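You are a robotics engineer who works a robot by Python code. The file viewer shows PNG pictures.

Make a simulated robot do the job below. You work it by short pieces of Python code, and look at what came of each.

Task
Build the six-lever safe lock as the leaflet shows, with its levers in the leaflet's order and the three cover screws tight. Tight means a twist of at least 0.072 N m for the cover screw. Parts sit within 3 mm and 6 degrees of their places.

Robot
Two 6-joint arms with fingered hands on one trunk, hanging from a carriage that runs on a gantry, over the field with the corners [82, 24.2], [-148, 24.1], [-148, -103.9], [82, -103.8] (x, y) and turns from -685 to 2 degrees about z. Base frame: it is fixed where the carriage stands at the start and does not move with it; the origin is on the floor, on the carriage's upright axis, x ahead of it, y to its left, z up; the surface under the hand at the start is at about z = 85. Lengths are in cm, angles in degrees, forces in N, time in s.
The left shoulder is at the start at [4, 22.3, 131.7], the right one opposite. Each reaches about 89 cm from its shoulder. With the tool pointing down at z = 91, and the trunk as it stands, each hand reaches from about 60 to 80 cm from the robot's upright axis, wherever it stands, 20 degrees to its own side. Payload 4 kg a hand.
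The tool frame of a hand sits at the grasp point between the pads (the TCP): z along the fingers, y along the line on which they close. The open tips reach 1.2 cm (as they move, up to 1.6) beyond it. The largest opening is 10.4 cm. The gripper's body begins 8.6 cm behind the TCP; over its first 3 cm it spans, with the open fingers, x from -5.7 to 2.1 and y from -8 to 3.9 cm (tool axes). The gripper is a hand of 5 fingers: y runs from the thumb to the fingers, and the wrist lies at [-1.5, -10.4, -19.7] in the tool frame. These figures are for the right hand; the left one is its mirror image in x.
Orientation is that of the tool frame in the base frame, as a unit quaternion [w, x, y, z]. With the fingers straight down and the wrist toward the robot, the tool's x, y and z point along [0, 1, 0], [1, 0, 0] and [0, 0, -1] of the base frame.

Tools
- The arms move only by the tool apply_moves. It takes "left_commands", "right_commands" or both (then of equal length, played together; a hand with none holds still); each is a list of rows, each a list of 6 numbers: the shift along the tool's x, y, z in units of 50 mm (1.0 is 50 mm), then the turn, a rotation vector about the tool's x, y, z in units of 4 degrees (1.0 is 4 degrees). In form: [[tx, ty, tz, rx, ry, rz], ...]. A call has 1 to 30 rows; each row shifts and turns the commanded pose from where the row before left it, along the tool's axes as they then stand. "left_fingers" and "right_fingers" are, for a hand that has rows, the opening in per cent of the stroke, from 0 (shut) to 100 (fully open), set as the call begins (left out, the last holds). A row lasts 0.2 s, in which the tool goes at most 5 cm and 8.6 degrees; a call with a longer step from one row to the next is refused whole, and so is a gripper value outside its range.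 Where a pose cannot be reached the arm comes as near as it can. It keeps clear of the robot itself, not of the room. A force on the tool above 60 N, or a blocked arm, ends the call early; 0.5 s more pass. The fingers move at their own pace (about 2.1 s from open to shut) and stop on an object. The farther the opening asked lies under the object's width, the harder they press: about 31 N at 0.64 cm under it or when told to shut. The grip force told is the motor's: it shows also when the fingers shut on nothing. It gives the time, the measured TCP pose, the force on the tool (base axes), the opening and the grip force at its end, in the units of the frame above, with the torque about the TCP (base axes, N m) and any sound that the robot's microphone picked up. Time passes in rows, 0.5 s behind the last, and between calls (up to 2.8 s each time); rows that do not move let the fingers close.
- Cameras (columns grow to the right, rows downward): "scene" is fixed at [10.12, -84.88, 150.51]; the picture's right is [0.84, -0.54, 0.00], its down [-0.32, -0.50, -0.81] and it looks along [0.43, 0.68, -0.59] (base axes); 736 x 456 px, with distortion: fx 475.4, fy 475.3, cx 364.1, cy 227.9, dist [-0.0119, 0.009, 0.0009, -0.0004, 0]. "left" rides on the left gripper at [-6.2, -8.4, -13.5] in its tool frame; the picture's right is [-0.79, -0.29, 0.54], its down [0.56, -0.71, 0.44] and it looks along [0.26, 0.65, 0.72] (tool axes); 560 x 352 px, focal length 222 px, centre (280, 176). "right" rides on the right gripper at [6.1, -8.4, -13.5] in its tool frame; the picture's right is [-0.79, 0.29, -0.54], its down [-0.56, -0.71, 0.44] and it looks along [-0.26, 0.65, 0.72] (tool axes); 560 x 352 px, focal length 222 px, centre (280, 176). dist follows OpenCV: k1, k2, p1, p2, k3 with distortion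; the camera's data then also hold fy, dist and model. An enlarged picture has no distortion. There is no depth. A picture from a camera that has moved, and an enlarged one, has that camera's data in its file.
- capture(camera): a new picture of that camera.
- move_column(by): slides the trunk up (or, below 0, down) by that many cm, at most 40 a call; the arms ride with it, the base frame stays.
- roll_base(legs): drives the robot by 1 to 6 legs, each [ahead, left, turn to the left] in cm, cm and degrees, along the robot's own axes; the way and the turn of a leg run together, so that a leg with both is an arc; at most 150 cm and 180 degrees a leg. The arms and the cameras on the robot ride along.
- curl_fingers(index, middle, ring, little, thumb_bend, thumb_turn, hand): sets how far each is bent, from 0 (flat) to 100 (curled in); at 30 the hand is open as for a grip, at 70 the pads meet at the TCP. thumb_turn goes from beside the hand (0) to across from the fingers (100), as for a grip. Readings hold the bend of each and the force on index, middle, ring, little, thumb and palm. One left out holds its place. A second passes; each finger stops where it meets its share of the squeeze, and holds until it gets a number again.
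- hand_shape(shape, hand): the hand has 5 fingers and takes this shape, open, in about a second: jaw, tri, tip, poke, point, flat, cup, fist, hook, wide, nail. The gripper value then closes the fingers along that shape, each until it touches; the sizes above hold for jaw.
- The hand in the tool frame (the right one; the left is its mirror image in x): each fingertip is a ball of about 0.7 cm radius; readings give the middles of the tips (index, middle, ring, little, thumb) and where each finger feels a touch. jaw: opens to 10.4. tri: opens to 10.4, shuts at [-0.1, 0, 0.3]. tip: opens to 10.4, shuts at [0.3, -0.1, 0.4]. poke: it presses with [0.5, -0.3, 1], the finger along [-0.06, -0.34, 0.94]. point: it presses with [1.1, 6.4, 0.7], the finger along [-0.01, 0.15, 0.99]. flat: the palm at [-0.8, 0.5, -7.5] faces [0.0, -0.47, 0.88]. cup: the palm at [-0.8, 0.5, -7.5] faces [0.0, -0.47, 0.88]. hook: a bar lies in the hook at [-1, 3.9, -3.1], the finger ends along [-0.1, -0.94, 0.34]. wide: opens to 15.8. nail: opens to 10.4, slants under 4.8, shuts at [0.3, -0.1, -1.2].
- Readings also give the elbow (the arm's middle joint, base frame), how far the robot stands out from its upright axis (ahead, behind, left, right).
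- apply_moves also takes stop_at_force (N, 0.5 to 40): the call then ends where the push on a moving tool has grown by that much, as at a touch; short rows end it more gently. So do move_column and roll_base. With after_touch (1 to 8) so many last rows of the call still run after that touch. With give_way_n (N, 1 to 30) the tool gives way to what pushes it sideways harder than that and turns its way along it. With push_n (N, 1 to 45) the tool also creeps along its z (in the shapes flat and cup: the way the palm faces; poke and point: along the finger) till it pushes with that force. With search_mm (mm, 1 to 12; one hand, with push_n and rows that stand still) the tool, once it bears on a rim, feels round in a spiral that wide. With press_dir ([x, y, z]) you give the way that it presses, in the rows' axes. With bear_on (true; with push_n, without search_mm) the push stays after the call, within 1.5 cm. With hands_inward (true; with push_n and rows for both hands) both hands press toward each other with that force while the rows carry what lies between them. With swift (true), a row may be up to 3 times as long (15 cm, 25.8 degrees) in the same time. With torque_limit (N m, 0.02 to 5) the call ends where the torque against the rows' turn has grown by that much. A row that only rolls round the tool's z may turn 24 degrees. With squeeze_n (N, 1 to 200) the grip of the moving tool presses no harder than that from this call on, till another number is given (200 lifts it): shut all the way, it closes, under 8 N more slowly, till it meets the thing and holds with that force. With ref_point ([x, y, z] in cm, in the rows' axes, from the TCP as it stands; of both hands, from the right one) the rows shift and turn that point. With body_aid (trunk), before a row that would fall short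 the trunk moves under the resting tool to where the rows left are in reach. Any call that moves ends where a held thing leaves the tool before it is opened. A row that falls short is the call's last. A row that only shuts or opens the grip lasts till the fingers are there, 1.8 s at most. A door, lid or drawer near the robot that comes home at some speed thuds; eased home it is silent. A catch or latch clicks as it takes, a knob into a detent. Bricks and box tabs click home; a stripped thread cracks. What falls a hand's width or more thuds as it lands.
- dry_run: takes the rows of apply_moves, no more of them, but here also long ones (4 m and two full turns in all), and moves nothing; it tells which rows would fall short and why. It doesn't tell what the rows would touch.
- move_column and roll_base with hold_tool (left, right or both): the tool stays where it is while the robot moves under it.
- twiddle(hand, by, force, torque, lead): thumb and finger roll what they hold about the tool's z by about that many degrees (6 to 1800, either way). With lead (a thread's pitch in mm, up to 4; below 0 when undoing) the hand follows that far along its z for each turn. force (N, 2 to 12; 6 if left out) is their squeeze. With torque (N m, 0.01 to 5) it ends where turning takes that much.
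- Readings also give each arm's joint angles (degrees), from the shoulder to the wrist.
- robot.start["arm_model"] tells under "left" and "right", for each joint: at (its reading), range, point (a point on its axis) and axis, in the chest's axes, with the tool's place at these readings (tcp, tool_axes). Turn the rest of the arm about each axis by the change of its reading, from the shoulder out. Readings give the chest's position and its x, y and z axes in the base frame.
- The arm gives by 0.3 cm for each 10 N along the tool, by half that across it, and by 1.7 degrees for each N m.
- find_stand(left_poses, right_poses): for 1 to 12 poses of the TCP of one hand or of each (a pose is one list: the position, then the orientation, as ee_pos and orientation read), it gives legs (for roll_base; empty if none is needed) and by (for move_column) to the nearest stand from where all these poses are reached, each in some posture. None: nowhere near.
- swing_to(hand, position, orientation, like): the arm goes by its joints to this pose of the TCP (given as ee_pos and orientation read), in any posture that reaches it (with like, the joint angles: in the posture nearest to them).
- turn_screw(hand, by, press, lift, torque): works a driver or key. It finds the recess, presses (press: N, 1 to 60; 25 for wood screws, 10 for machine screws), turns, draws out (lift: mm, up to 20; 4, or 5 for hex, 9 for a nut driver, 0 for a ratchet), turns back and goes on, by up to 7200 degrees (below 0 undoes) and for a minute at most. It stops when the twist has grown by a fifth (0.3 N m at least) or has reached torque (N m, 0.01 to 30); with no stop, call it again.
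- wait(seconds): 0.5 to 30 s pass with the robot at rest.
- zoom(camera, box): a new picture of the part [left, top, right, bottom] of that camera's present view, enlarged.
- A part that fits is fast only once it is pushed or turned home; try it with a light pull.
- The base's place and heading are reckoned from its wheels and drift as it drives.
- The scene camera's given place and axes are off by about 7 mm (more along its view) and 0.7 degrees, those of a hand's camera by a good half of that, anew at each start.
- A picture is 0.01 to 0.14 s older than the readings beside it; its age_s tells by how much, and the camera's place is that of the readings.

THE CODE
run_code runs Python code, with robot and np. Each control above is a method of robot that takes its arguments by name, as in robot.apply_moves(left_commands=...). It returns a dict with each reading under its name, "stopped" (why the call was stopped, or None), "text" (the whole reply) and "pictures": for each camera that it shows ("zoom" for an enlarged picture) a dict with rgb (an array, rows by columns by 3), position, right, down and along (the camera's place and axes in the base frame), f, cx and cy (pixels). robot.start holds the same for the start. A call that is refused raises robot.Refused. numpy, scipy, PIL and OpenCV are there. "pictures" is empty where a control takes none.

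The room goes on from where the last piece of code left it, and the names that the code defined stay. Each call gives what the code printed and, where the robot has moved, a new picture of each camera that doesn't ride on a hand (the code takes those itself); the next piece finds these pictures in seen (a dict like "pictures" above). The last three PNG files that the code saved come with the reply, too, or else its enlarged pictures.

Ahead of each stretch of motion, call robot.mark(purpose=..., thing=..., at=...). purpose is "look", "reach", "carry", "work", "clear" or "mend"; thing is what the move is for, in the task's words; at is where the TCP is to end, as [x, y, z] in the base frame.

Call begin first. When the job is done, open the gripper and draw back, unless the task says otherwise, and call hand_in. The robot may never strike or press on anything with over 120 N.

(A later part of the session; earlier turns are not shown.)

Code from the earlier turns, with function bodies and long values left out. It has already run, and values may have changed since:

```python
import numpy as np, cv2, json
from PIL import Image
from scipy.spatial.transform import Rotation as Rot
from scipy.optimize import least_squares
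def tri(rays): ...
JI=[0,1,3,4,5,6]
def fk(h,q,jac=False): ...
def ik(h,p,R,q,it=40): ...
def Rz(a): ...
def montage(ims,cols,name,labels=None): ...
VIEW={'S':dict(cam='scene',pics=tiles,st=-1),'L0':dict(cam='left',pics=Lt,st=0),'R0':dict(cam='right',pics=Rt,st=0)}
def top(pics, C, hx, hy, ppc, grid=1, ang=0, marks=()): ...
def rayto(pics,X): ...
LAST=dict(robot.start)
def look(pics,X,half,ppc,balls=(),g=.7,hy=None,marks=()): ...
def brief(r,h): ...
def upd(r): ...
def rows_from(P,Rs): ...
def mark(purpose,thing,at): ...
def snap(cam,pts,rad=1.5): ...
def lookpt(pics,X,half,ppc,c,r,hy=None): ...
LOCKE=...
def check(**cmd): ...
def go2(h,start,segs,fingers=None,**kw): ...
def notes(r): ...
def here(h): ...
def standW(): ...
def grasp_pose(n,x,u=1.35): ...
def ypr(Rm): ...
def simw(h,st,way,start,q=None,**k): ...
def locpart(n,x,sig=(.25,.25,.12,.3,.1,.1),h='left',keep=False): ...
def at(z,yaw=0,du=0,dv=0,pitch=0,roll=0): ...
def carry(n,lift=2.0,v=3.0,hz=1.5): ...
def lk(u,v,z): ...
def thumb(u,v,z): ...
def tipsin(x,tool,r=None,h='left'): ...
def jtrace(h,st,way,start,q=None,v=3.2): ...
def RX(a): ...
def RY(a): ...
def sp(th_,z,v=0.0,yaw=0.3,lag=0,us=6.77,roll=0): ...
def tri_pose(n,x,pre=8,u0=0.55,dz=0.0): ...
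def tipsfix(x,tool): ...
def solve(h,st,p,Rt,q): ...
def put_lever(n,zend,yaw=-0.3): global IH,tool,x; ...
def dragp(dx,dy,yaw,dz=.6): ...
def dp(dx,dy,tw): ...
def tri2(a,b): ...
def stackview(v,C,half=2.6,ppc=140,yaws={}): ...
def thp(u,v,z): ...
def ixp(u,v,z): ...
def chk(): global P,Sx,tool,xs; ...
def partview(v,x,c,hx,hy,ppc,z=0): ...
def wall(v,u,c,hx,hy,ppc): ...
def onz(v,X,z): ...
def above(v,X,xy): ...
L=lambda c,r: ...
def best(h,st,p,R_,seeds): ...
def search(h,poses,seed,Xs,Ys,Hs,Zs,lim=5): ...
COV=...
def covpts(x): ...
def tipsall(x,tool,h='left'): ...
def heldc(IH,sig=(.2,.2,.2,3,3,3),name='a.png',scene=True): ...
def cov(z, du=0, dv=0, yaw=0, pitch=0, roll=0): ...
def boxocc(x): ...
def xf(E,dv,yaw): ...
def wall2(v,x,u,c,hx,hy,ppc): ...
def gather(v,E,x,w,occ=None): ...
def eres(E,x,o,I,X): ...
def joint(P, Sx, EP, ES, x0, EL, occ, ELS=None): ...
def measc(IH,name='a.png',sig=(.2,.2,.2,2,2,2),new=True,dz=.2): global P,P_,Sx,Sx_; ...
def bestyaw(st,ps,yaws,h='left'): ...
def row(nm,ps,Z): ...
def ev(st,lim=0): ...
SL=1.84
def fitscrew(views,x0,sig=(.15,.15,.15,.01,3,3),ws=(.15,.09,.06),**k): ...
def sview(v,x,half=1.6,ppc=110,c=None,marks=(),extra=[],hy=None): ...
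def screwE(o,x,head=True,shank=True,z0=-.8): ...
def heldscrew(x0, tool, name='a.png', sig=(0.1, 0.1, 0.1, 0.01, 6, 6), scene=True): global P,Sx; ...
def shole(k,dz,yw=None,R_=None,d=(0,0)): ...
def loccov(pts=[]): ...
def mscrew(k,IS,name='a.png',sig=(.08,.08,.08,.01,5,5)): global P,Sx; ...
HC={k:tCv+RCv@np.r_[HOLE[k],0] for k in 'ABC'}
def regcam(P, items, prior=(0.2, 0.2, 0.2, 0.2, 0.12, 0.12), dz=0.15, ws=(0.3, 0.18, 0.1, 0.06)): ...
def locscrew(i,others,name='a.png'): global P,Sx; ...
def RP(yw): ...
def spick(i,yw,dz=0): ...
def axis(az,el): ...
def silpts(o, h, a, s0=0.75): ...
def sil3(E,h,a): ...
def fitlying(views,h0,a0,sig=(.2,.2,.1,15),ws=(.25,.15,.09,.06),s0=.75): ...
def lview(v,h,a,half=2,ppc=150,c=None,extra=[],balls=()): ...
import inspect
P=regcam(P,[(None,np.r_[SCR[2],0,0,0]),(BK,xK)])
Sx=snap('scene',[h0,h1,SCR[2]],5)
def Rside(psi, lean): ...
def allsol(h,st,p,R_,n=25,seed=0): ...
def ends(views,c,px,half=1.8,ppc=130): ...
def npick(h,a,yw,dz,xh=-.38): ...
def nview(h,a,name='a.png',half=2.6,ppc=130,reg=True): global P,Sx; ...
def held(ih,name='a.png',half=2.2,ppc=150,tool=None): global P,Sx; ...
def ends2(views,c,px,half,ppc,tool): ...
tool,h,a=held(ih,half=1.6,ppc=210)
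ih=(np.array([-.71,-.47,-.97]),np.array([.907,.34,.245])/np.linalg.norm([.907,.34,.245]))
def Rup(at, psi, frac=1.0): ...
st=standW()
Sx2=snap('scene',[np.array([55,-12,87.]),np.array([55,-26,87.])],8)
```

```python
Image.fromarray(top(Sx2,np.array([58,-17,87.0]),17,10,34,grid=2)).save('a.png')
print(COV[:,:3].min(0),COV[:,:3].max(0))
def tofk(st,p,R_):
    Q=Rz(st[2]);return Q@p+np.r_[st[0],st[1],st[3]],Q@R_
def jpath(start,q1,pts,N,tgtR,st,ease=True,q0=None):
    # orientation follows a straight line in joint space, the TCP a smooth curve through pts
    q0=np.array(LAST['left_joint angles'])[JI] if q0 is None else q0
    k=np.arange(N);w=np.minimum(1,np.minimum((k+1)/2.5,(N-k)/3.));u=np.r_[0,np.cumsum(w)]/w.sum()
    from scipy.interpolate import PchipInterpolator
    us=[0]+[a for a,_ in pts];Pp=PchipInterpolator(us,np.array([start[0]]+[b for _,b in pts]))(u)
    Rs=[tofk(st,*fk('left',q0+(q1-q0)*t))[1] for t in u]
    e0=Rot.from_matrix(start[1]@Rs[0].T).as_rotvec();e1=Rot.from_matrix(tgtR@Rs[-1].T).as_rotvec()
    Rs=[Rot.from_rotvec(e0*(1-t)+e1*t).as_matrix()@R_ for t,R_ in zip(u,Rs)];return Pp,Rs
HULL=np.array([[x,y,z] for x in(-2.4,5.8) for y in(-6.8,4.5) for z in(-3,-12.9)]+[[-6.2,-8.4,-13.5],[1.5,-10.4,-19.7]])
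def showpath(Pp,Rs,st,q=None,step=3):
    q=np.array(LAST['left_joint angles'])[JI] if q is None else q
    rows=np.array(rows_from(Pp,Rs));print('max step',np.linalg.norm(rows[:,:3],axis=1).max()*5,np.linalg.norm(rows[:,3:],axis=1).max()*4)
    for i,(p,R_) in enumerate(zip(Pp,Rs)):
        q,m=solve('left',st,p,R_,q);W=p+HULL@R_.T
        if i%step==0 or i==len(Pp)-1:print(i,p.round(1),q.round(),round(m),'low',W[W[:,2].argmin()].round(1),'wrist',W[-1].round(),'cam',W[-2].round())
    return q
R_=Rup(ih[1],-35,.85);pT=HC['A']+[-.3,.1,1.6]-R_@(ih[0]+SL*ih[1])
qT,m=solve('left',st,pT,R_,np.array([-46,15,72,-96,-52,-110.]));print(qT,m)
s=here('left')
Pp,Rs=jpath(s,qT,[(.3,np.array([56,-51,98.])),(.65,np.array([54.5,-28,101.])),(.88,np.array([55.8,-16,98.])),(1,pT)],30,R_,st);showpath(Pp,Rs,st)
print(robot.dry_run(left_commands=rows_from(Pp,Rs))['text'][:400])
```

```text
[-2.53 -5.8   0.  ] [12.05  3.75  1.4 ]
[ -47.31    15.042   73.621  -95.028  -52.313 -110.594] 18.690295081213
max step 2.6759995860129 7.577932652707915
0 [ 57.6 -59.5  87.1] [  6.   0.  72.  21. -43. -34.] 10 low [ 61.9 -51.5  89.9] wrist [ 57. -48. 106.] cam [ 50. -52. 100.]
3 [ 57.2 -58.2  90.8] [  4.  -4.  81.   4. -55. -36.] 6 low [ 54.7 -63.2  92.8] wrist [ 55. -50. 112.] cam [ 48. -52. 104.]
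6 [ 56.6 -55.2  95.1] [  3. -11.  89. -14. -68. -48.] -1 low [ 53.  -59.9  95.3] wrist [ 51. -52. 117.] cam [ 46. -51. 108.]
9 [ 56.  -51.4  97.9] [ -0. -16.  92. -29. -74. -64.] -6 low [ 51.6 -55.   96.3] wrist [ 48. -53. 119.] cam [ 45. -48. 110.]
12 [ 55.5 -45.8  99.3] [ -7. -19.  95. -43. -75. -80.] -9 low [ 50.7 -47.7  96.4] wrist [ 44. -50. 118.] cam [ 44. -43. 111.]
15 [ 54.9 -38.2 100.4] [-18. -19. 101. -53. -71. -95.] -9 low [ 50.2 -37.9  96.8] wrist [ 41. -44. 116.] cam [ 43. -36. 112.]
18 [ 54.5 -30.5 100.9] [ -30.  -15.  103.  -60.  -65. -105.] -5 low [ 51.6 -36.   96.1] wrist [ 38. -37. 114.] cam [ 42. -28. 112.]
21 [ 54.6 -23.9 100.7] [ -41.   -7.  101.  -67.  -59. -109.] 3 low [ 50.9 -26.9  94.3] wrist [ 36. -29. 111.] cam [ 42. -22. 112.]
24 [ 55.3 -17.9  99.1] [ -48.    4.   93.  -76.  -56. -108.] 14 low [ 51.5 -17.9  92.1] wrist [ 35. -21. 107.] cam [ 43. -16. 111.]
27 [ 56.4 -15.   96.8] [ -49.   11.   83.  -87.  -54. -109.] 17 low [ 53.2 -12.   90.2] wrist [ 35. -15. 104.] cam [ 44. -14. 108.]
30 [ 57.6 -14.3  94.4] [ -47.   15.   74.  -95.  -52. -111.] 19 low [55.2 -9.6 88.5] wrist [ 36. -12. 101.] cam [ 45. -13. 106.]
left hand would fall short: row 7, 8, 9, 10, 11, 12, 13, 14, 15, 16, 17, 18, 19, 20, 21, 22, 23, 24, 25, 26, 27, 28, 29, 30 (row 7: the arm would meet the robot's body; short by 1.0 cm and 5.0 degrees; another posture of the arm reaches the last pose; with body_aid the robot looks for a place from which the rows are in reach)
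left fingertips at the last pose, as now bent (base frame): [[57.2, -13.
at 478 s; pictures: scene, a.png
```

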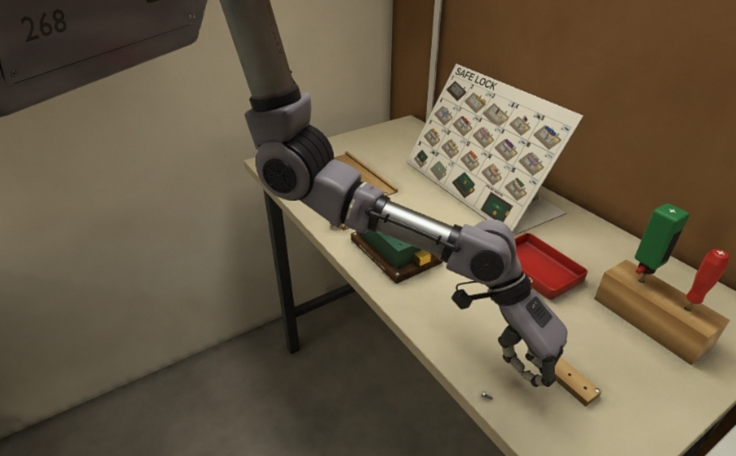

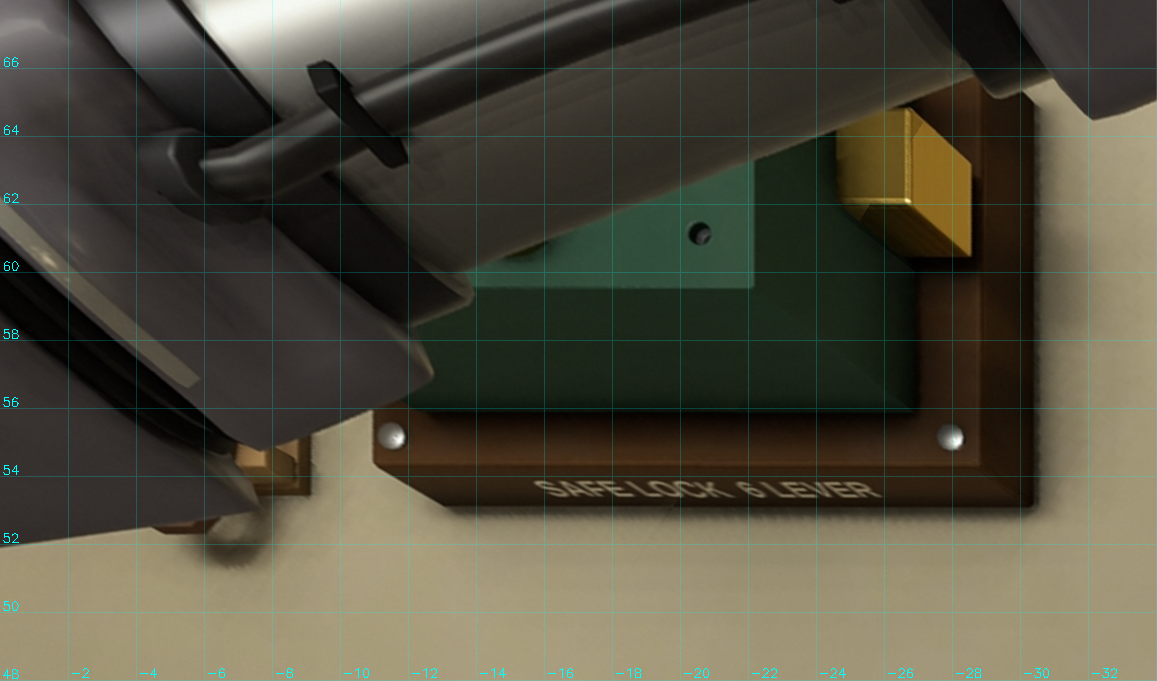

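```python
print({k:(type(v).__name__,list(v.keys())[:12] if isinstance(v,dict) else len(v)) for k,v in VIEW.items()})
Sx3=snap('scene',[np.array([54,-6,87.])],6);Image.fromarray(look(Sx3,np.array([54,-7,86.5]),6,70)).save('a.png')
q0=np.array(LAST['left_joint angles'])[JI]
R_=Rup(ih[1],-22,.85);pT=HC['A']+[-.3,.1,1.6]-R_@(ih[0]+SL*ih[1])
qT,m=solve('left',st,pT,R_,np.array([-46,15,72,-96,-52,-110.]));print(qT,m)
for t in np.linspace(0,1,11):
    p,Rr=tofk(st,*fk('left',q0+(qT-q0)*t));print(round(t,1),p.round(1),(p+HULL@Rr.T)[:,2].min().round(1))
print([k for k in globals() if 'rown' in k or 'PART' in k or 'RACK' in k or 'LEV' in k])
```

```text
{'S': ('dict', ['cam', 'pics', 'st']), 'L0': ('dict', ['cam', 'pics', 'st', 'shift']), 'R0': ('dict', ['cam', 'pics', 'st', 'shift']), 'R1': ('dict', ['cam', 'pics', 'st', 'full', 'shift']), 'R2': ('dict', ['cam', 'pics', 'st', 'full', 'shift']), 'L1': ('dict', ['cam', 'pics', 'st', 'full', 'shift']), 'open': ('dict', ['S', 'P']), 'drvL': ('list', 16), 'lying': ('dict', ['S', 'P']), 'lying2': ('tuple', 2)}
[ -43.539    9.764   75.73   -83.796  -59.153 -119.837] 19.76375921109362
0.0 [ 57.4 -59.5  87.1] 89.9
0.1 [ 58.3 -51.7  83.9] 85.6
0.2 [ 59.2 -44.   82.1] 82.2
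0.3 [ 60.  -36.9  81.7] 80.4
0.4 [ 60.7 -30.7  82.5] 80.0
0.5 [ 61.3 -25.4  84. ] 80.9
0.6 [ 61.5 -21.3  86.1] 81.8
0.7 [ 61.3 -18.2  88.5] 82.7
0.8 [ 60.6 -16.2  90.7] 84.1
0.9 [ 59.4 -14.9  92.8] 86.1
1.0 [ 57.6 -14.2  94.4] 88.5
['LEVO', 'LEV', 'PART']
at 478 s; pictures: a.png
```

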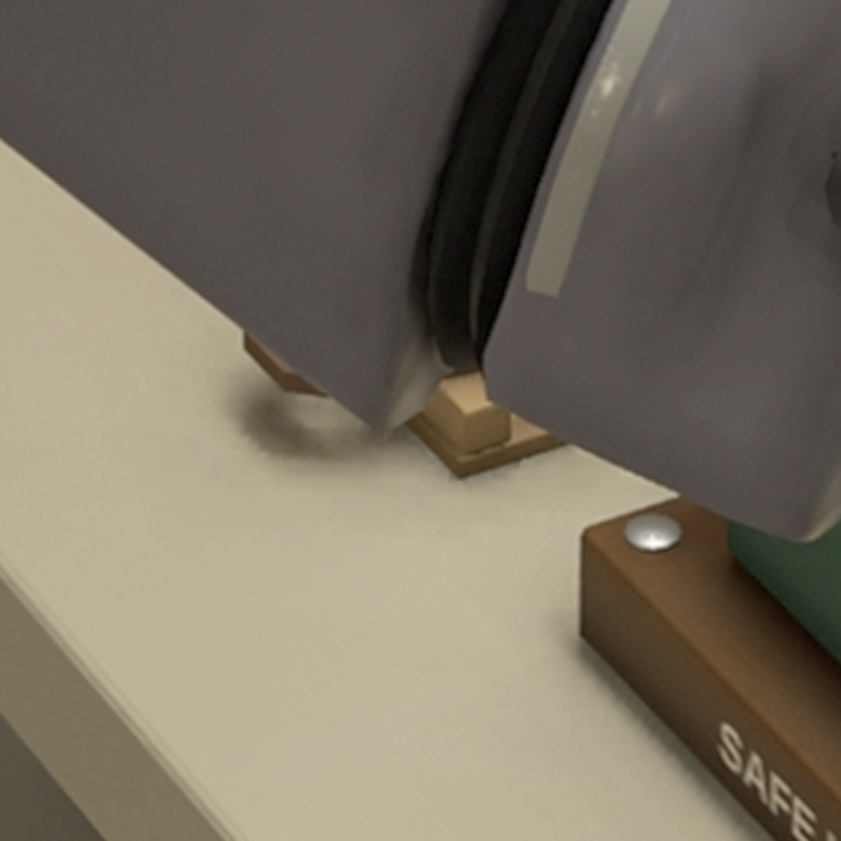

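```python
from scipy.interpolate import PchipInterpolator
def jpath2(start,end,q1,zs,N,st,q0=None,wy=None,j2min=-3):
    q0=np.array(LAST['left_joint angles'])[JI] if q0 is None else q0
    k=np.arange(N);w=np.minimum(1,np.minimum((k+1)/2.5,(N-k)/3.));u=np.r_[0,np.cumsum(w)]/w.sum()
    Zf=PchipInterpolator([0]+[a for a,_ in zs]+[1],[start[0][2]]+[b for _,b in zs]+[end[0][2]])
    F0=tofk(st,*fk('left',q0));F1=tofk(st,*fk('left',q1));Pp=[];Rs=[]
    e0=Rot.from_matrix(start[1]@F0[1].T).as_rotvec();e1=Rot.from_matrix(end[1]@F1[1].T).as_rotvec()
    for t in u:
        ql=q0+(q1-q0)*t;pl,Rl=tofk(st,*fk('left',ql));dp=(start[0]-F0[0])*(1-t)+(end[0]-F1[0])*t
        def res(d):
            p,R_=tofk(st,*fk('left',ql+d));return np.r_[(p[2]+dp[2]-Zf(t))*5,(p[:2]-pl[:2])*.35,Rot.from_matrix(R_@Rl.T).as_rotvec()*25,d*[.02,.8,.02,.05,.05,.05]]
        d=least_squares(res,np.zeros(6)).x;p,R_=tofk(st,*fk('left',ql+d));Pp.append(p+dp);Rs.append(Rot.from_rotvec(e0*(1-t)+e1*t).as_matrix()@R_)
    Pp[0],Rs[0]=start;Pp[-1],Rs[-1]=end;return np.array(Pp),Rs
Pp,Rs=jpath2(s,(pT,R_),qT,[(.2,94),(.45,100),(.75,100)],30,st);showpath(Pp,Rs,st,step=2)
print(robot.dry_run(left_commands=rows_from(Pp,Rs))['text'][:600])
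```

```text
max step 3.0167175549686673 7.171112703876493
0 [ 57.6 -59.5  87.1] [  6.   0.  72.  21. -43. -34.] 10 low [ 61.9 -51.5  89.9] wrist [ 57. -48. 106.] cam [ 50. -52. 100.]
2 [ 58.  -56.2  88.8] [  2.   1.  80.  15. -50. -35.] 11 low [ 56.  -61.2  91.3] wrist [ 56. -47. 109.] cam [ 50. -49. 102.]
4 [ 58.5 -50.8  91.3] [ -4.   1.  91.   8. -60. -41.] 11 low [ 55.7 -55.8  92.8] wrist [ 55. -44. 112.] cam [ 49. -45. 104.]
6 [ 59.  -45.5  93.5] [ -8.   2.  99.   1. -67. -49.] 12 low [ 55.3 -50.1  93.9] wrist [ 54. -42. 115.] cam [ 49. -41. 107.]
8 [ 59.3 -40.4  95.7] [-13.   3. 106.  -5. -73. -58.] 13 low [ 55.  -44.4  94.9] wrist [ 53. -40. 117.] cam [ 49. -36. 108.]
10 [ 59.6 -35.7  97.9] [-18.   4. 111. -10. -78. -68.] 14 low [ 54.9 -38.8  96.2] wrist [ 51. -37. 119.] cam [ 49. -32. 111.]
12 [ 59.9 -31.3  99.6] [-22.   4. 114. -16. -80. -78.] 14 low [ 54.9 -33.3  97. ] wrist [ 50. -35. 119.] cam [ 49. -28. 112.]
14 [ 60.1 -27.5 100. ] [-27.   5. 114. -23. -78. -87.] 15 low [ 55.1 -28.1  97. ] wrist [ 48. -33. 118.] cam [ 49. -25. 112.]
16 [ 60.3 -24.1 100. ] [-31.   6. 112. -29. -75. -95.] 16 low [ 58.3 -31.1  96.7] wrist [ 47. -31. 116.] cam [ 49. -22. 112.]
18 [ 60.4 -21.3 100. ] [ -35.    6.  109.  -36.  -72. -102.] 16 low [ 57.5 -27.2  95.5] wrist [ 45. -29. 115.] cam [ 49. -20. 112.]
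20 [ 60.3 -19.1 100. ] [ -38.    7.  105.  -43.  -69. -107.] 17 low [ 56.7 -23.4  94.4] wrist [ 44. -27. 113.] cam [ 49. -18. 112.]
22 [ 60.  -17.4 100. ] [ -42.    8.  102.  -51.  -66. -113.] 18 low [ 56.  -20.   93.7] wrist [ 42. -25. 111.] cam [ 48. -17. 112.]
24 [ 59.5 -16.1  99.3] [ -44.    8.   97.  -59.  -63. -116.] 18 low [ 55.4 -16.7  92.6] wrist [ 40. -22. 109.] cam [ 48. -16. 112.]
26 [ 58.9 -15.1  97.7] [ -44.    9.   89.  -69.  -61. -118.] 19 low [ 54.9 -13.8  91. ] wrist [ 39. -20. 106.] cam [ 47. -16. 110.]
28 [ 58.1 -14.4  95.6] [ -44.    9.   80.  -79.  -59. -119.] 19 low [ 54.5 -11.2  89.3] wrist [ 37. -18. 103.] cam [ 46. -16. 107.]
30 [ 57.6 -14.2  94.4] [ -44.   10.   76.  -84.  -59. -120.] 20 low [ 54.3 -10.1  88.5] wrist [ 36. -17. 101.] cam [ 45. -16. 106.]
every row is in reach
left fingertips at the last pose, as now bent (base frame): [[57.0, -13.1, 95.2], [52.2, -12.6, 95.1], [50.9, -12.8, 93.8], [49.9, -13.2, 92.5], [56.2, -14.7, 95.3]]
at 478 s; pictures: scene
```

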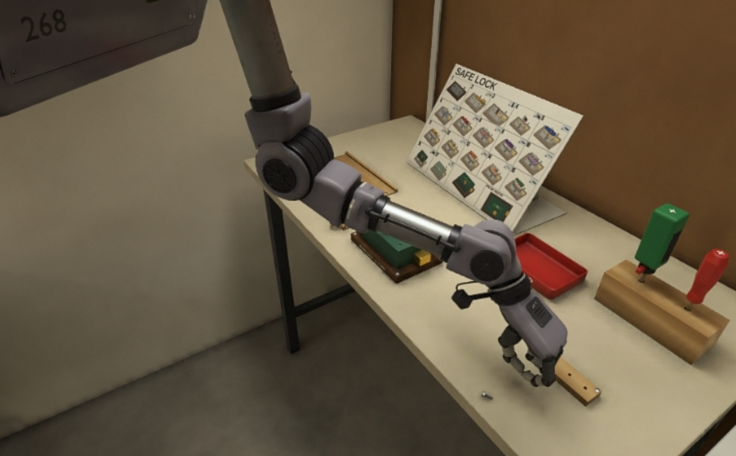

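```python
pT=HC['A']+[-.5,.2,2.0]-R_@(ih[0]+SL*ih[1]);qT,m=solve('left',st,pT,R_,qT)
Pp,Rs=jpath2(s,(pT,R_),qT,[(.2,94),(.45,100),(.75,101)],30,st)
b=np.interp(np.arange(31),[0,12,18,22,25,28,30],[0,0,.6,1,.9,.3,0]);Pp=Pp+b[:,None]*[-2.8,0,0];showpath(Pp,Rs,st)
def run(Pp,Rs,h='left',fingers=None,**kw):
    a={h+'_commands':rows_from(Pp,Rs)};check(**a)
    if fingers is not None:a[h+'_fingers']=float(fingers)
    r=upd(robot.apply_moves(**a,**kw));brief(r,h);n=[l for l in notes(r) if l.strip()]
    if n:print(*n,sep='\n')
    return r
mark('carry','cover screw',HC['A']+[0,0,-.35]-R_@(ih[0]+SL*ih[1]))
r=run(Pp,Rs);print(r['left_fingertips'],r['left_touch'],r['left_joint angles'])
P,tool=loccov([HC['A'],HC['A']+[0,0,3]]);print(tool[0],tool[0]+tool[1]@(ih[0]+SL*ih[1]))
tool,h,a=held(ih,half=3,ppc=110,tool=tool)
Sx2=snap('scene',[HC['A']+[-3,0,0]],8);Image.fromarray(look(Sx2,HC['A']+[-3,0,0],9,55)).save('b.png')
```

```text
max step 3.021715691293058 7.167879477240928
0 [ 57.6 -59.5  87.1] [  6.   0.  72.  21. -43. -34.] 10 low [ 61.9 -51.5  89.9] wrist [ 57. -48. 106.] cam [ 50. -52. 100.]
3 [ 58.3 -53.5  90.1] [ -1.   1.  86.  11. -55. -38.] 11 low [ 55.8 -58.5  92.1] wrist [ 56. -46. 111.] cam [ 49. -47. 103.]
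6 [ 58.9 -45.5  93.5] [ -9.   2.  99.   1. -67. -49.] 12 low [ 55.3 -50.1  93.9] wrist [ 54. -42. 115.] cam [ 49. -40. 107.]
9 [ 59.4 -37.9  96.7] [-15.   3. 108.  -7. -76. -63.] 13 low [ 54.9 -41.5  95.4] wrist [ 52. -38. 118.] cam [ 49. -34. 109.]
12 [ 59.8 -31.3  99.4] [-22.   4. 114. -16. -79. -78.] 14 low [ 54.8 -33.2  96.8] wrist [ 50. -35. 119.] cam [ 49. -28. 112.]
15 [ 59.2 -25.6 100.3] [-30.   4. 114. -27. -77. -92.] 14 low [ 54.2 -25.6  97.1] wrist [ 47. -32. 118.] cam [ 48. -23. 113.]
18 [ 58.5 -21.3 100.8] [ -37.    3.  111.  -38.  -72. -103.] 13 low [ 55.6 -27.1  96.2] wrist [ 43. -29. 115.] cam [ 47. -19. 113.]
21 [ 57.4 -18.1 101. ] [ -43.    3.  107.  -51.  -67. -111.] 13 low [ 53.6 -21.6  95. ] wrist [ 40. -25. 113.] cam [ 46. -17. 113.]
24 [ 56.7 -16.  100.3] [ -47.    5.   99.  -63.  -63. -116.] 15 low [ 52.5 -16.7  93.6] wrist [ 37. -22. 110.] cam [ 45. -16. 113.]
27 [ 56.9 -14.7  97.4] [ -46.    8.   87.  -75.  -61. -119.] 18 low [ 53.  -12.4  90.9] wrist [ 36. -19. 105.] cam [ 45. -16. 109.]
30 [ 57.4 -14.1  94.8] [ -44.   10.   77.  -84.  -59. -120.] 20 low [ 54.1 -10.   88.9] wrist [ 36. -17. 101.] cam [ 45. -16. 106.]
t=484.4 left p=[ 57.46 -14.14  94.89] ypr=[ 72.4  17.3 -74.4] F=[-0.3, -0.2, 0.1] T=[0.02, 0.01, 0.04] open=0.3 grip=4.9 ff=[4.0, 0.0, 0.1, 0.0, 3.9, 0.0] stop=None
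[[-0.56, 0.56, -1.19], [1.0, -0.25, -5.69], [2.64, -0.52, -6.37], [4.25, -0.79, -6.9], [-0.11, -1.25, -1.46]] [[-0.48, 0.04, -0.83], None, None, None, [-0.27, -0.63, -0.74]] [-44.5, 9.7, 0.0, 77.6, -83.1, -59.0, -121.2]
localise [ 0.002  0.008 -0.046  0.105 -0.059  0.003] {'n': 145, 'inl': 130, 'med': 0.012, 'sd': array([0.03, 0.01, 0.03, 0.12, 0.09, 0.09])}
[ 57.392 -14.245  95.104] [ 56.645 -14.097  94.307]
at 484 s; pictures: scene, a.png, b.png
```

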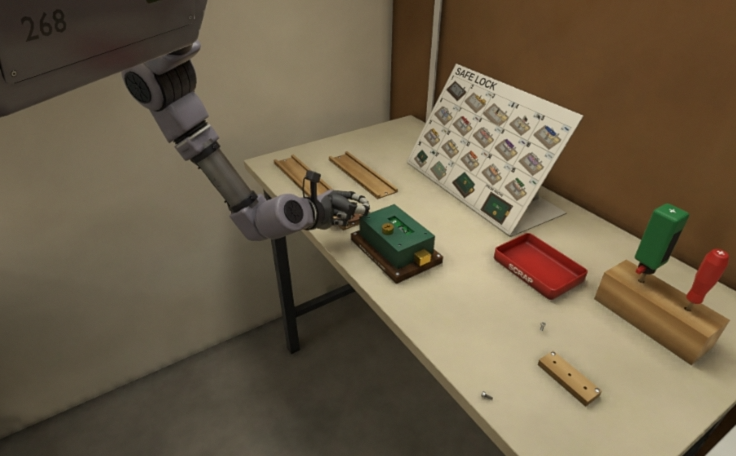

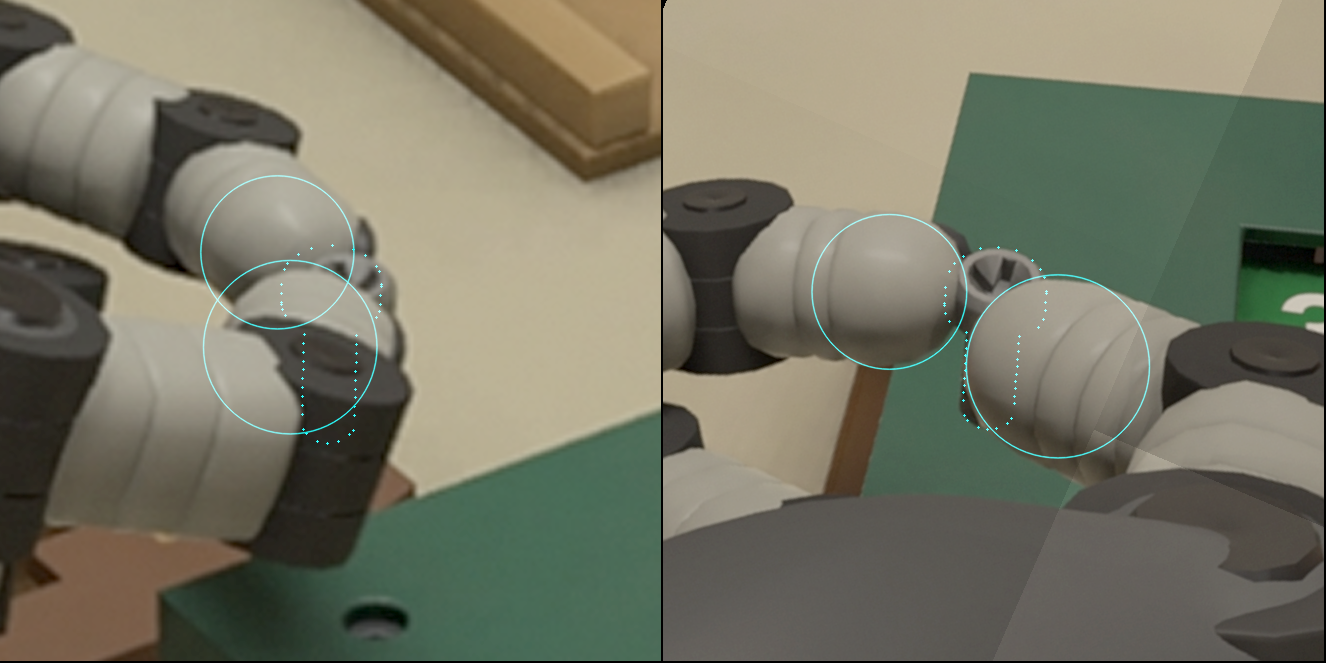

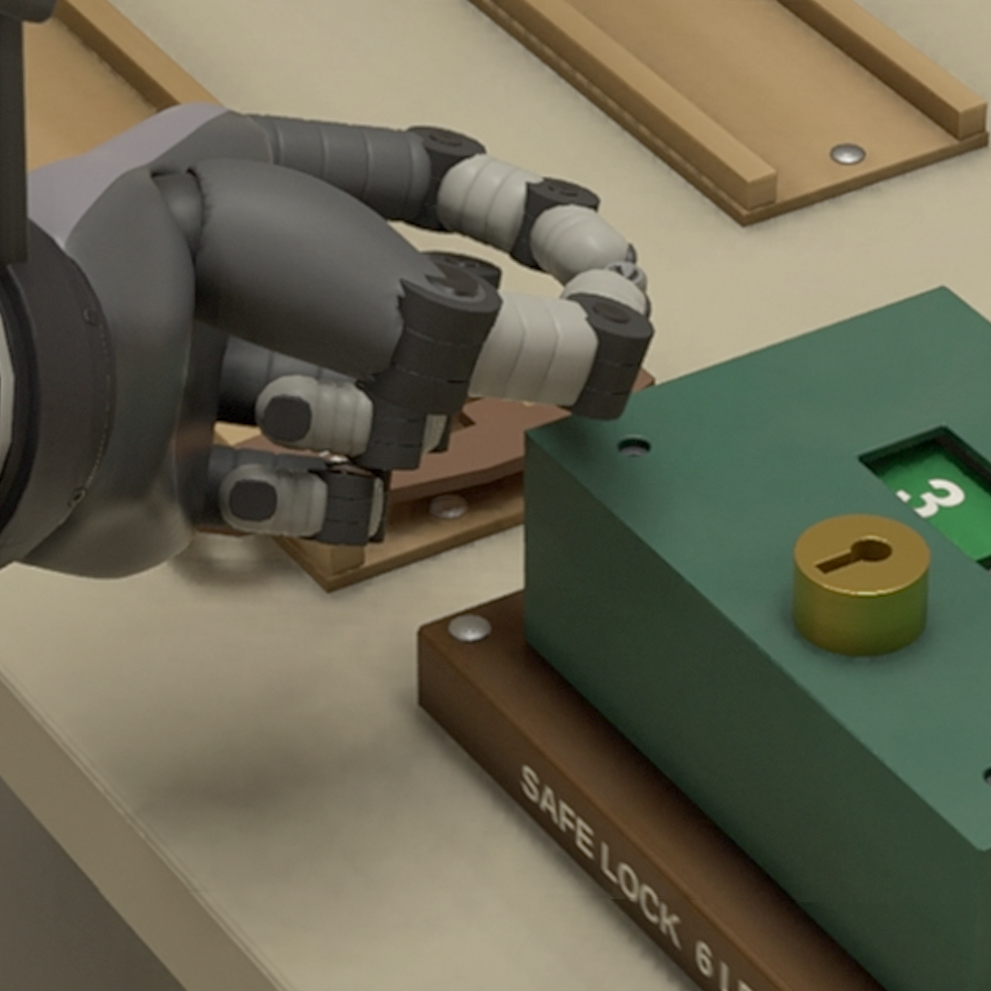

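```python
ih=(np.array([-.69,-.47,-.92]),np.array([.915,.32,.235])/np.linalg.norm([.915,.32,.235]))
tipT=lambda ih:ih[0]+SL*ih[1]
R_=Rup(ih[1],-45,.9);pT=HC['A']+[0,0,.6]-R_@tipT(ih)
r=go2('left',tool,[(pT+[-.05,0,.25],Rup(ih[1],-43,.9),5),(pT,R_,2)]);print(r['left_fingertips'],r['left_touch'])
def atlock(k,half=2.0,ppc=165):
    global P,tool,h,a
    P,tool=loccov([HC[k],HC[k]+[0,0,2]]);print('tool',tool[0],'tip-hole',tool[0]+tool[1]@tipT(ih)-HC[k],'axis',tool[1]@ih[1])
    h=tool[0]+tool[1]@ih[0];a=tool[1]@ih[1];global Sx;Sx=snap('scene',[HC[k]+[0,0,1]],5)
    W=[tool[0]+tool[1]@np.array(b) for b in np.array(LAST['left_fingertips'])[[0,4]]]
    ring=np.array([[.31*np.cos(t),.31*np.sin(t),0,0,0,0] for t in np.arange(24)*np.pi/12])
    montage([lview(v,h,a,half,ppc,c=HC[k]+[0,0,1],extra=[(ring,np.r_[HC[k],0,0,0])],balls=[(W[0],.7),(W[1],.78)]) for v in(Sx,P)],2,'a.png')
atlock('A')
Sx2=snap('scene',[HC['A']+[-3,0,0]],8);Image.fromarray(look(Sx2,HC['A']+[-3,0,0],9,55)).save('b.png')
```

```text
t=486.2 left p=[ 57.86 -14.29  93.34] ypr=[ 49.6  17.  -75.7] F=[0.1, 0.5, 1.3] T=[0.0, -0.01, -0.02] open=0.0 grip=4.9 ff=[4.6, 0.0, 0.0, 0.0, 4.8, 0.0] stop=None
[[-0.65, 0.54, -1.1], [1.0, -0.25, -5.69], [2.64, -0.52, -6.37], [4.25, -0.79, -6.9], [-0.05, -1.03, -1.33]] [[-0.55, 0.09, -0.83], None, None, None, [-0.36, -0.8, -0.52]]
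localise [ 0.059  0.172 -0.137  0.13  -0.082  0.017] {'n': 189, 'inl': 172, 'med': 0.011, 'sd': array([0.03, 0.02, 0.02, 0.1 , 0.07, 0.08])}
tool [ 57.875 -14.367  93.444] tip-hole [0.074 0.107 0.569] axis [ 0.021  0.02  -1.   ]
at 486 s; pictures: scene, a.png, b.png
```

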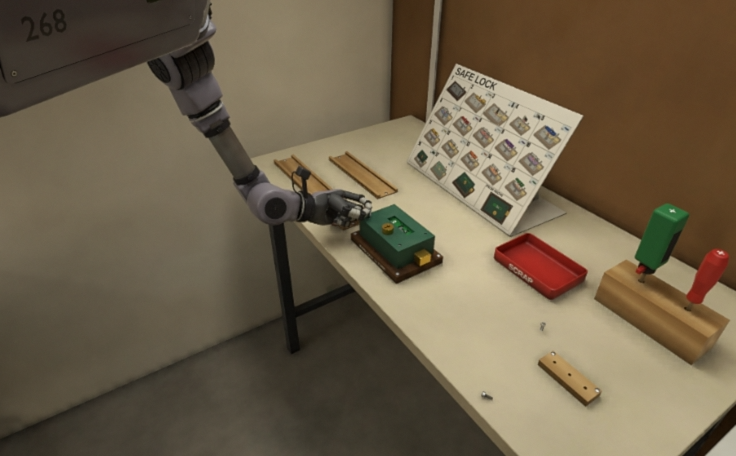

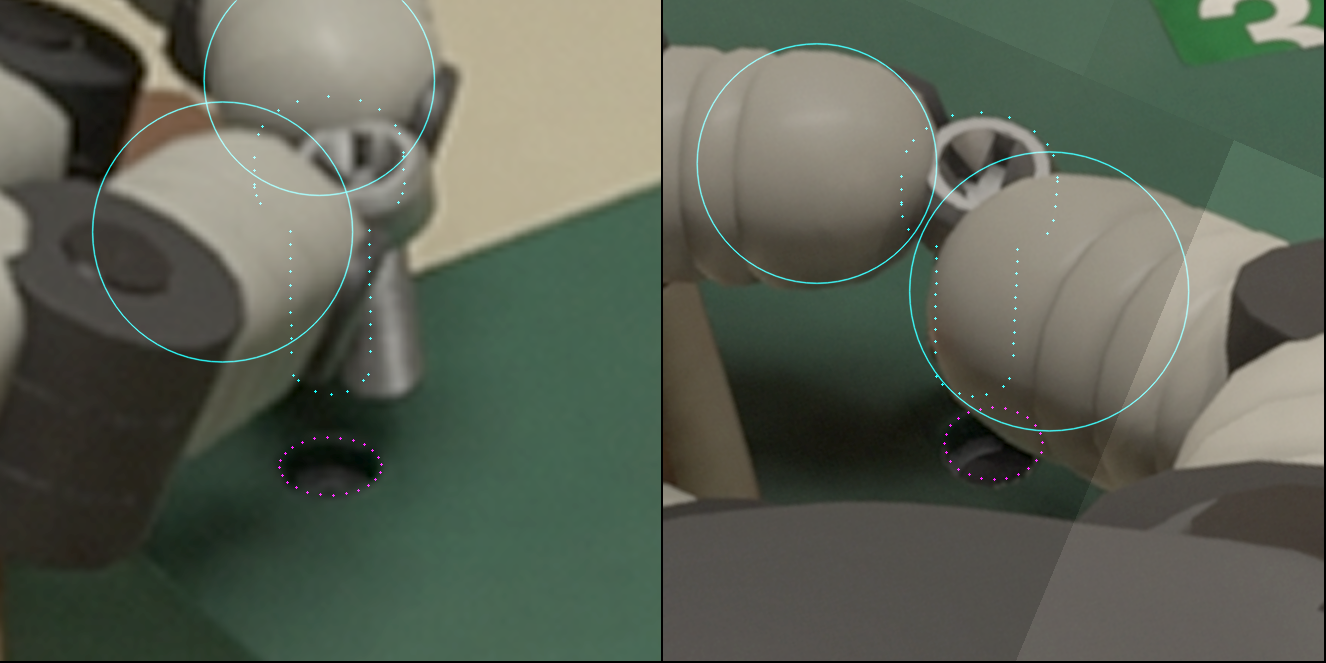

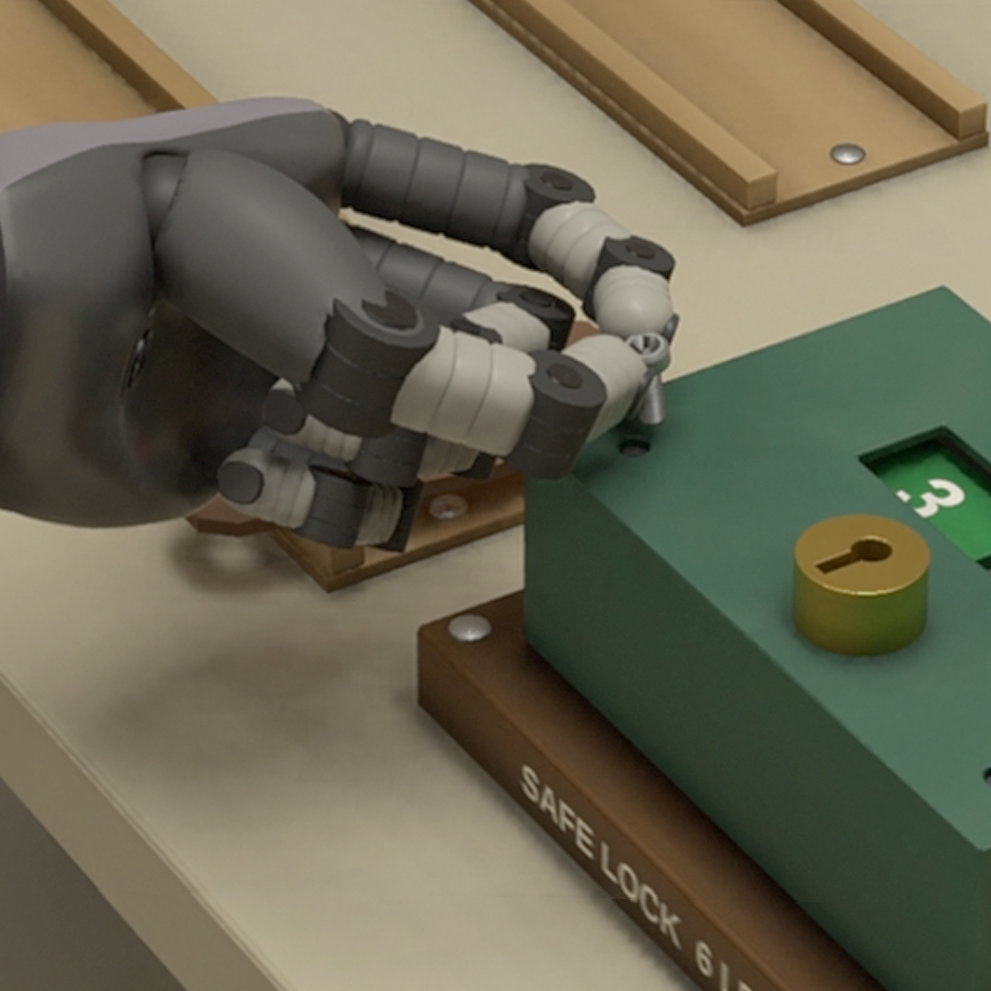

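```python
k='A';c=HC[k]+[0,0,1]
H,e=tri([rayto(v,lookpt(v,c,2.0,165,*p)) for v,p in zip((Sx,P),((360,150),(325,162)))]);print('head',H-HC[k],e)
o,d=rayto(Sx,lookpt(Sx,c,2.0,165,386,377))
for L in(1.7,1.75,1.8,1.84):
    b=(H-o)@d;q=b*b-((H-o)@(H-o)-L*L)
    if q>0:print(L,[(o+d*(b+s*np.sqrt(q))-HC[k]).round(2) for s in(-1,1)])
r=robot.capture(camera='left');print([k for k in r.keys()]);print(r.get('left_fingertips'),r.get('clock'))
atlock('A',1.5,220)
```

```text
head [ 0.19  -0.015  2.22 ] [0.026604545476784484, 0.026604545476794802]
1.7 [array([-0.55, -1.45,  1.69]), array([ 0.38, -0.04,  0.53])]
1.75 [array([-0.59, -1.5 ,  1.73]), array([0.42, 0.02, 0.49])]
1.8 [array([-0.62, -1.56,  1.78]), array([0.46, 0.07, 0.44])]
1.84 [array([-0.65, -1.6 ,  1.81]), array([0.48, 0.11, 0.41])]
['stopped', 'text', 'taken', 'pictures']
None None
localise [ 0.059  0.172 -0.136  0.119 -0.082  0.017] {'n': 189, 'inl': 169, 'med': 0.012, 'sd': array([0.03, 0.02, 0.02, 0.1 , 0.07, 0.08])}
tool [ 57.875 -14.369  93.443] tip-hole [0.074 0.106 0.569] axis [ 0.021  0.02  -1.   ]
at 486 s; pictures: a.png
```

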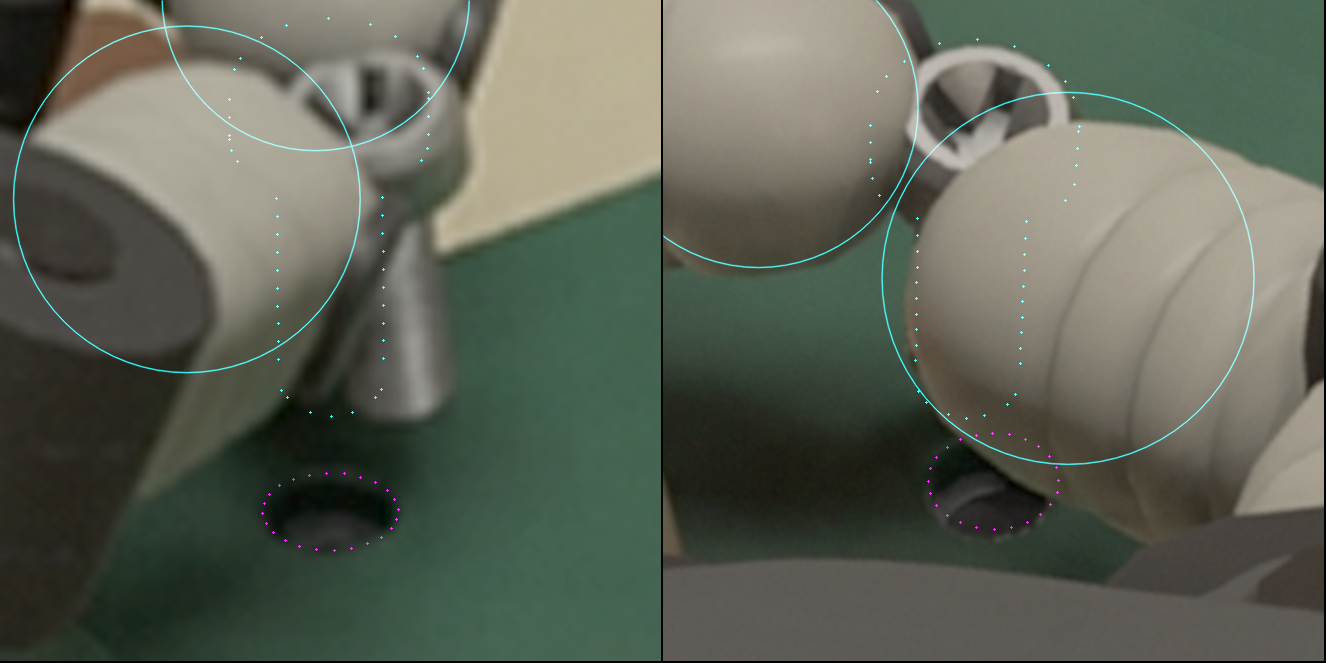

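```python
Hh=HC[k]+[.19,-.015,2.24];Tt=HC[k]+[.41,0,.48];aa=(Tt-Hh)/np.linalg.norm(Tt-Hh)
ih=((Tt-aa*SL-tool[0])@tool[1],aa@tool[1]);print(ih,tipT(ih))
r=go2('left',tool,[(tool[0]+[-.42,0,-.15],tool[1],1),(tool[0]+[-.41,0,-.42],tool[1],1)]);print(r['left_fingertips'],r['left_touch'])
atlock('A',1.5,220)
```

```text
(array([-0.645, -0.41 , -0.737]), array([0.873, 0.374, 0.313])) [ 0.961  0.278 -0.162]
t=487.0 left p=[ 57.53 -14.32  92.77] ypr=[ 49.6  17.  -75.7] F=[0.6, 0.1, -0.2] T=[-0.02, 0.0, 0.01] open=0.0 grip=5.4 ff=[4.8, 0.0, 0.0, 0.0, 4.7, 0.0] stop=None
[[-0.65, 0.54, -1.1], [1.0, -0.25, -5.69], [2.64, -0.52, -6.37], [4.25, -0.79, -6.9], [-0.05, -1.03, -1.33]] [[-0.49, 0.18, -0.89], None, None, None, [-0.29, -0.69, -0.53]]
localise [ 0.066  0.143 -0.173  0.099 -0.022  0.017] {'n': 199, 'inl': 169, 'med': 0.013, 'sd': array([0.03, 0.02, 0.02, 0.1 , 0.07, 0.07])}
tool [ 57.413 -14.403  93.05 ] tip-hole [-0.054 -0.034  0.087] axis [ 0.123  0.01  -0.992]
at 487 s; pictures: scene, a.png
```

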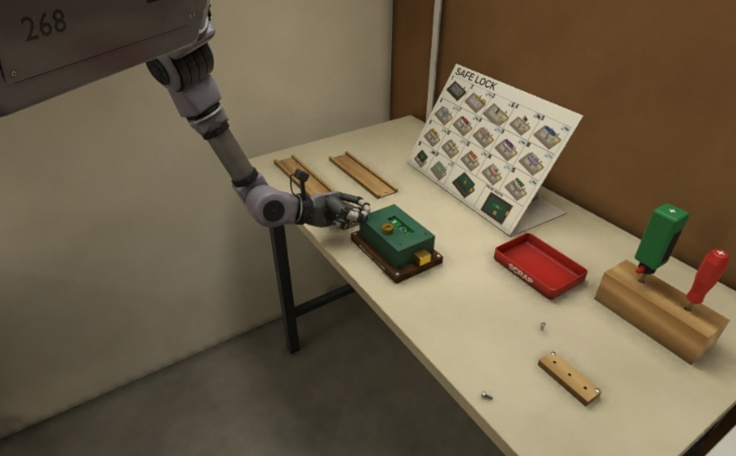

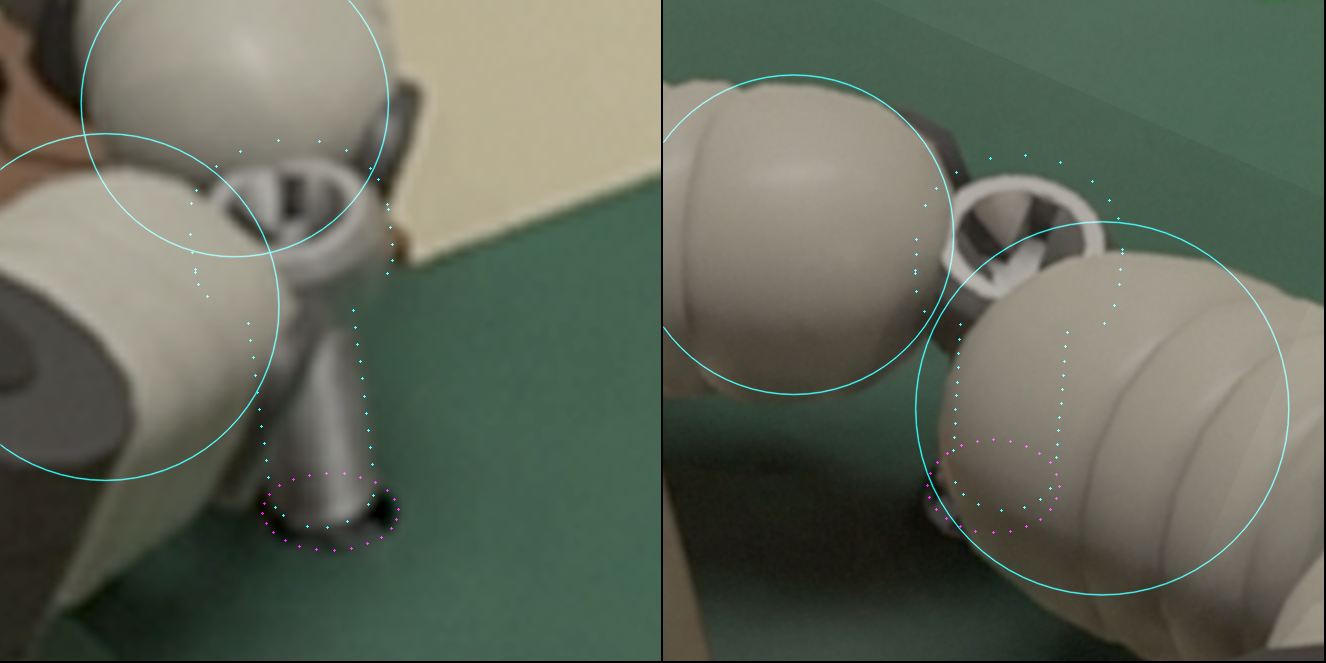

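```python
r=go2('left',tool,[(tool[0]+[.06,.01,-.2],tool[1],1),(tool[0]+[.07,.01,-.42],tool[1],1)],stop_at_force=2.5);print(r['left_fingertips'],r['left_touch'])
atlock('A',1.5,220)
```

```text
t=487.7 left p=[ 57.48 -14.39  92.5 ] ypr=[ 49.6  17.  -75.7] F=[-0.2, -0.7, 0.3] T=[0.02, -0.01, 0.01] open=0.0 grip=5.1 ff=[5.3, 0.1, 0.0, 0.0, 5.1, 0.0] stop=None
[[-0.65, 0.54, -1.1], [1.0, -0.25, -5.69], [2.64, -0.52, -6.37], [4.25, -0.79, -6.9], [-0.17, -1.09, -1.37]] [[-0.5, 0.03, -0.7], None, None, None, [-0.28, -0.74, -0.64]]
localise [-0.004 -0.002 -0.098  0.109 -0.066  0.   ] {'n': 203, 'inl': 172, 'med': 0.015, 'sd': array([0.03, 0.01, 0.02, 0.1 , 0.07, 0.07])}
tool [ 57.441 -14.395  92.647] tip-hole [-0.025 -0.025 -0.315] axis [ 0.124  0.01  -0.992]
at 488 s; pictures: scene, a.png
```

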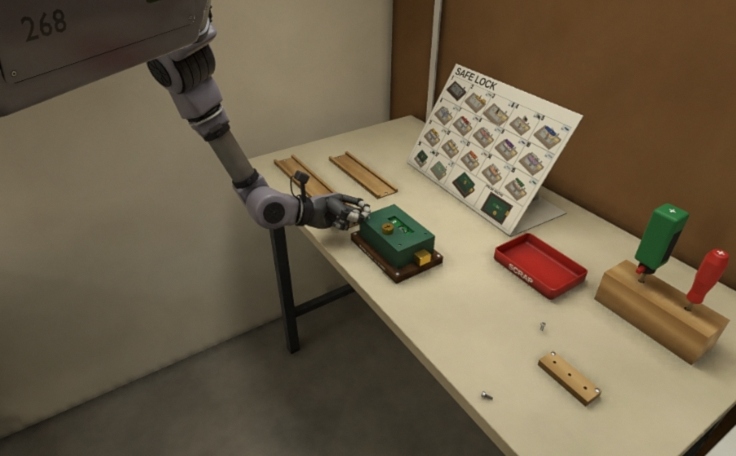

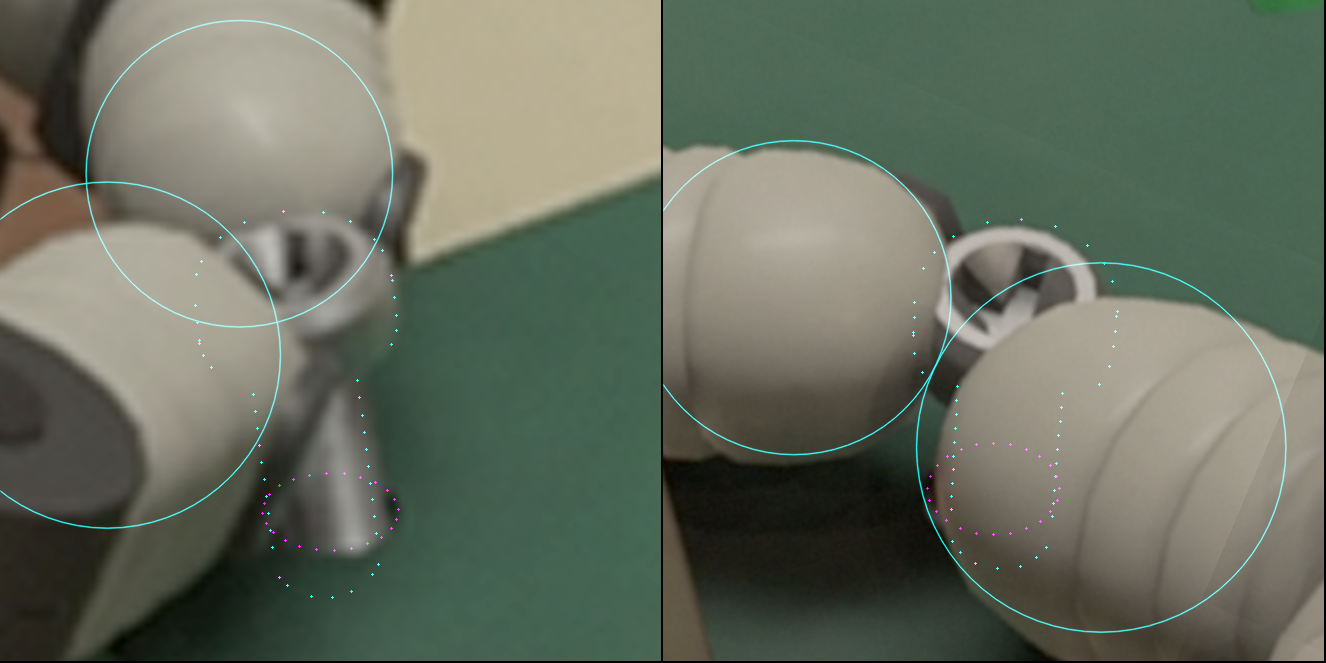

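```python
r=go2('left',tool,[(tool[0]+[.03,.02,-.18],tool[1],1)],stop_at_force=2.0);print(r['left_fingertips'],r['left_touch'])
atlock('A',1.5,220)
```

```text
t=488.4 left p=[ 57.49 -14.2   92.28] ypr=[ 49.6  17.  -75.7] F=[-0.5, -0.6, -0.4] T=[0.03, 0.01, 0.0] open=0.0 grip=5.1 ff=[5.3, 0.0, 0.1, 0.0, 5.2, 0.0] stop=None
[[-0.65, 0.54, -1.1], [1.0, -0.25, -5.69], [2.64, -0.52, -6.37], [4.25, -0.79, -6.9], [-0.17, -1.09, -1.37]] [[-0.45, 0.07, -0.76], None, None, None, [-0.33, -0.67, -0.64]]
localise [-0.015  0.139 -0.14   0.102 -0.052  0.027] {'n': 199, 'inl': 169, 'med': 0.015, 'sd': array([0.03, 0.01, 0.02, 0.1 , 0.07, 0.07])}
tool [ 57.487 -14.366  92.445] tip-hole [ 0.022  0.003 -0.518] axis [ 0.124  0.01  -0.992]
at 488 s; pictures: scene, a.png
```

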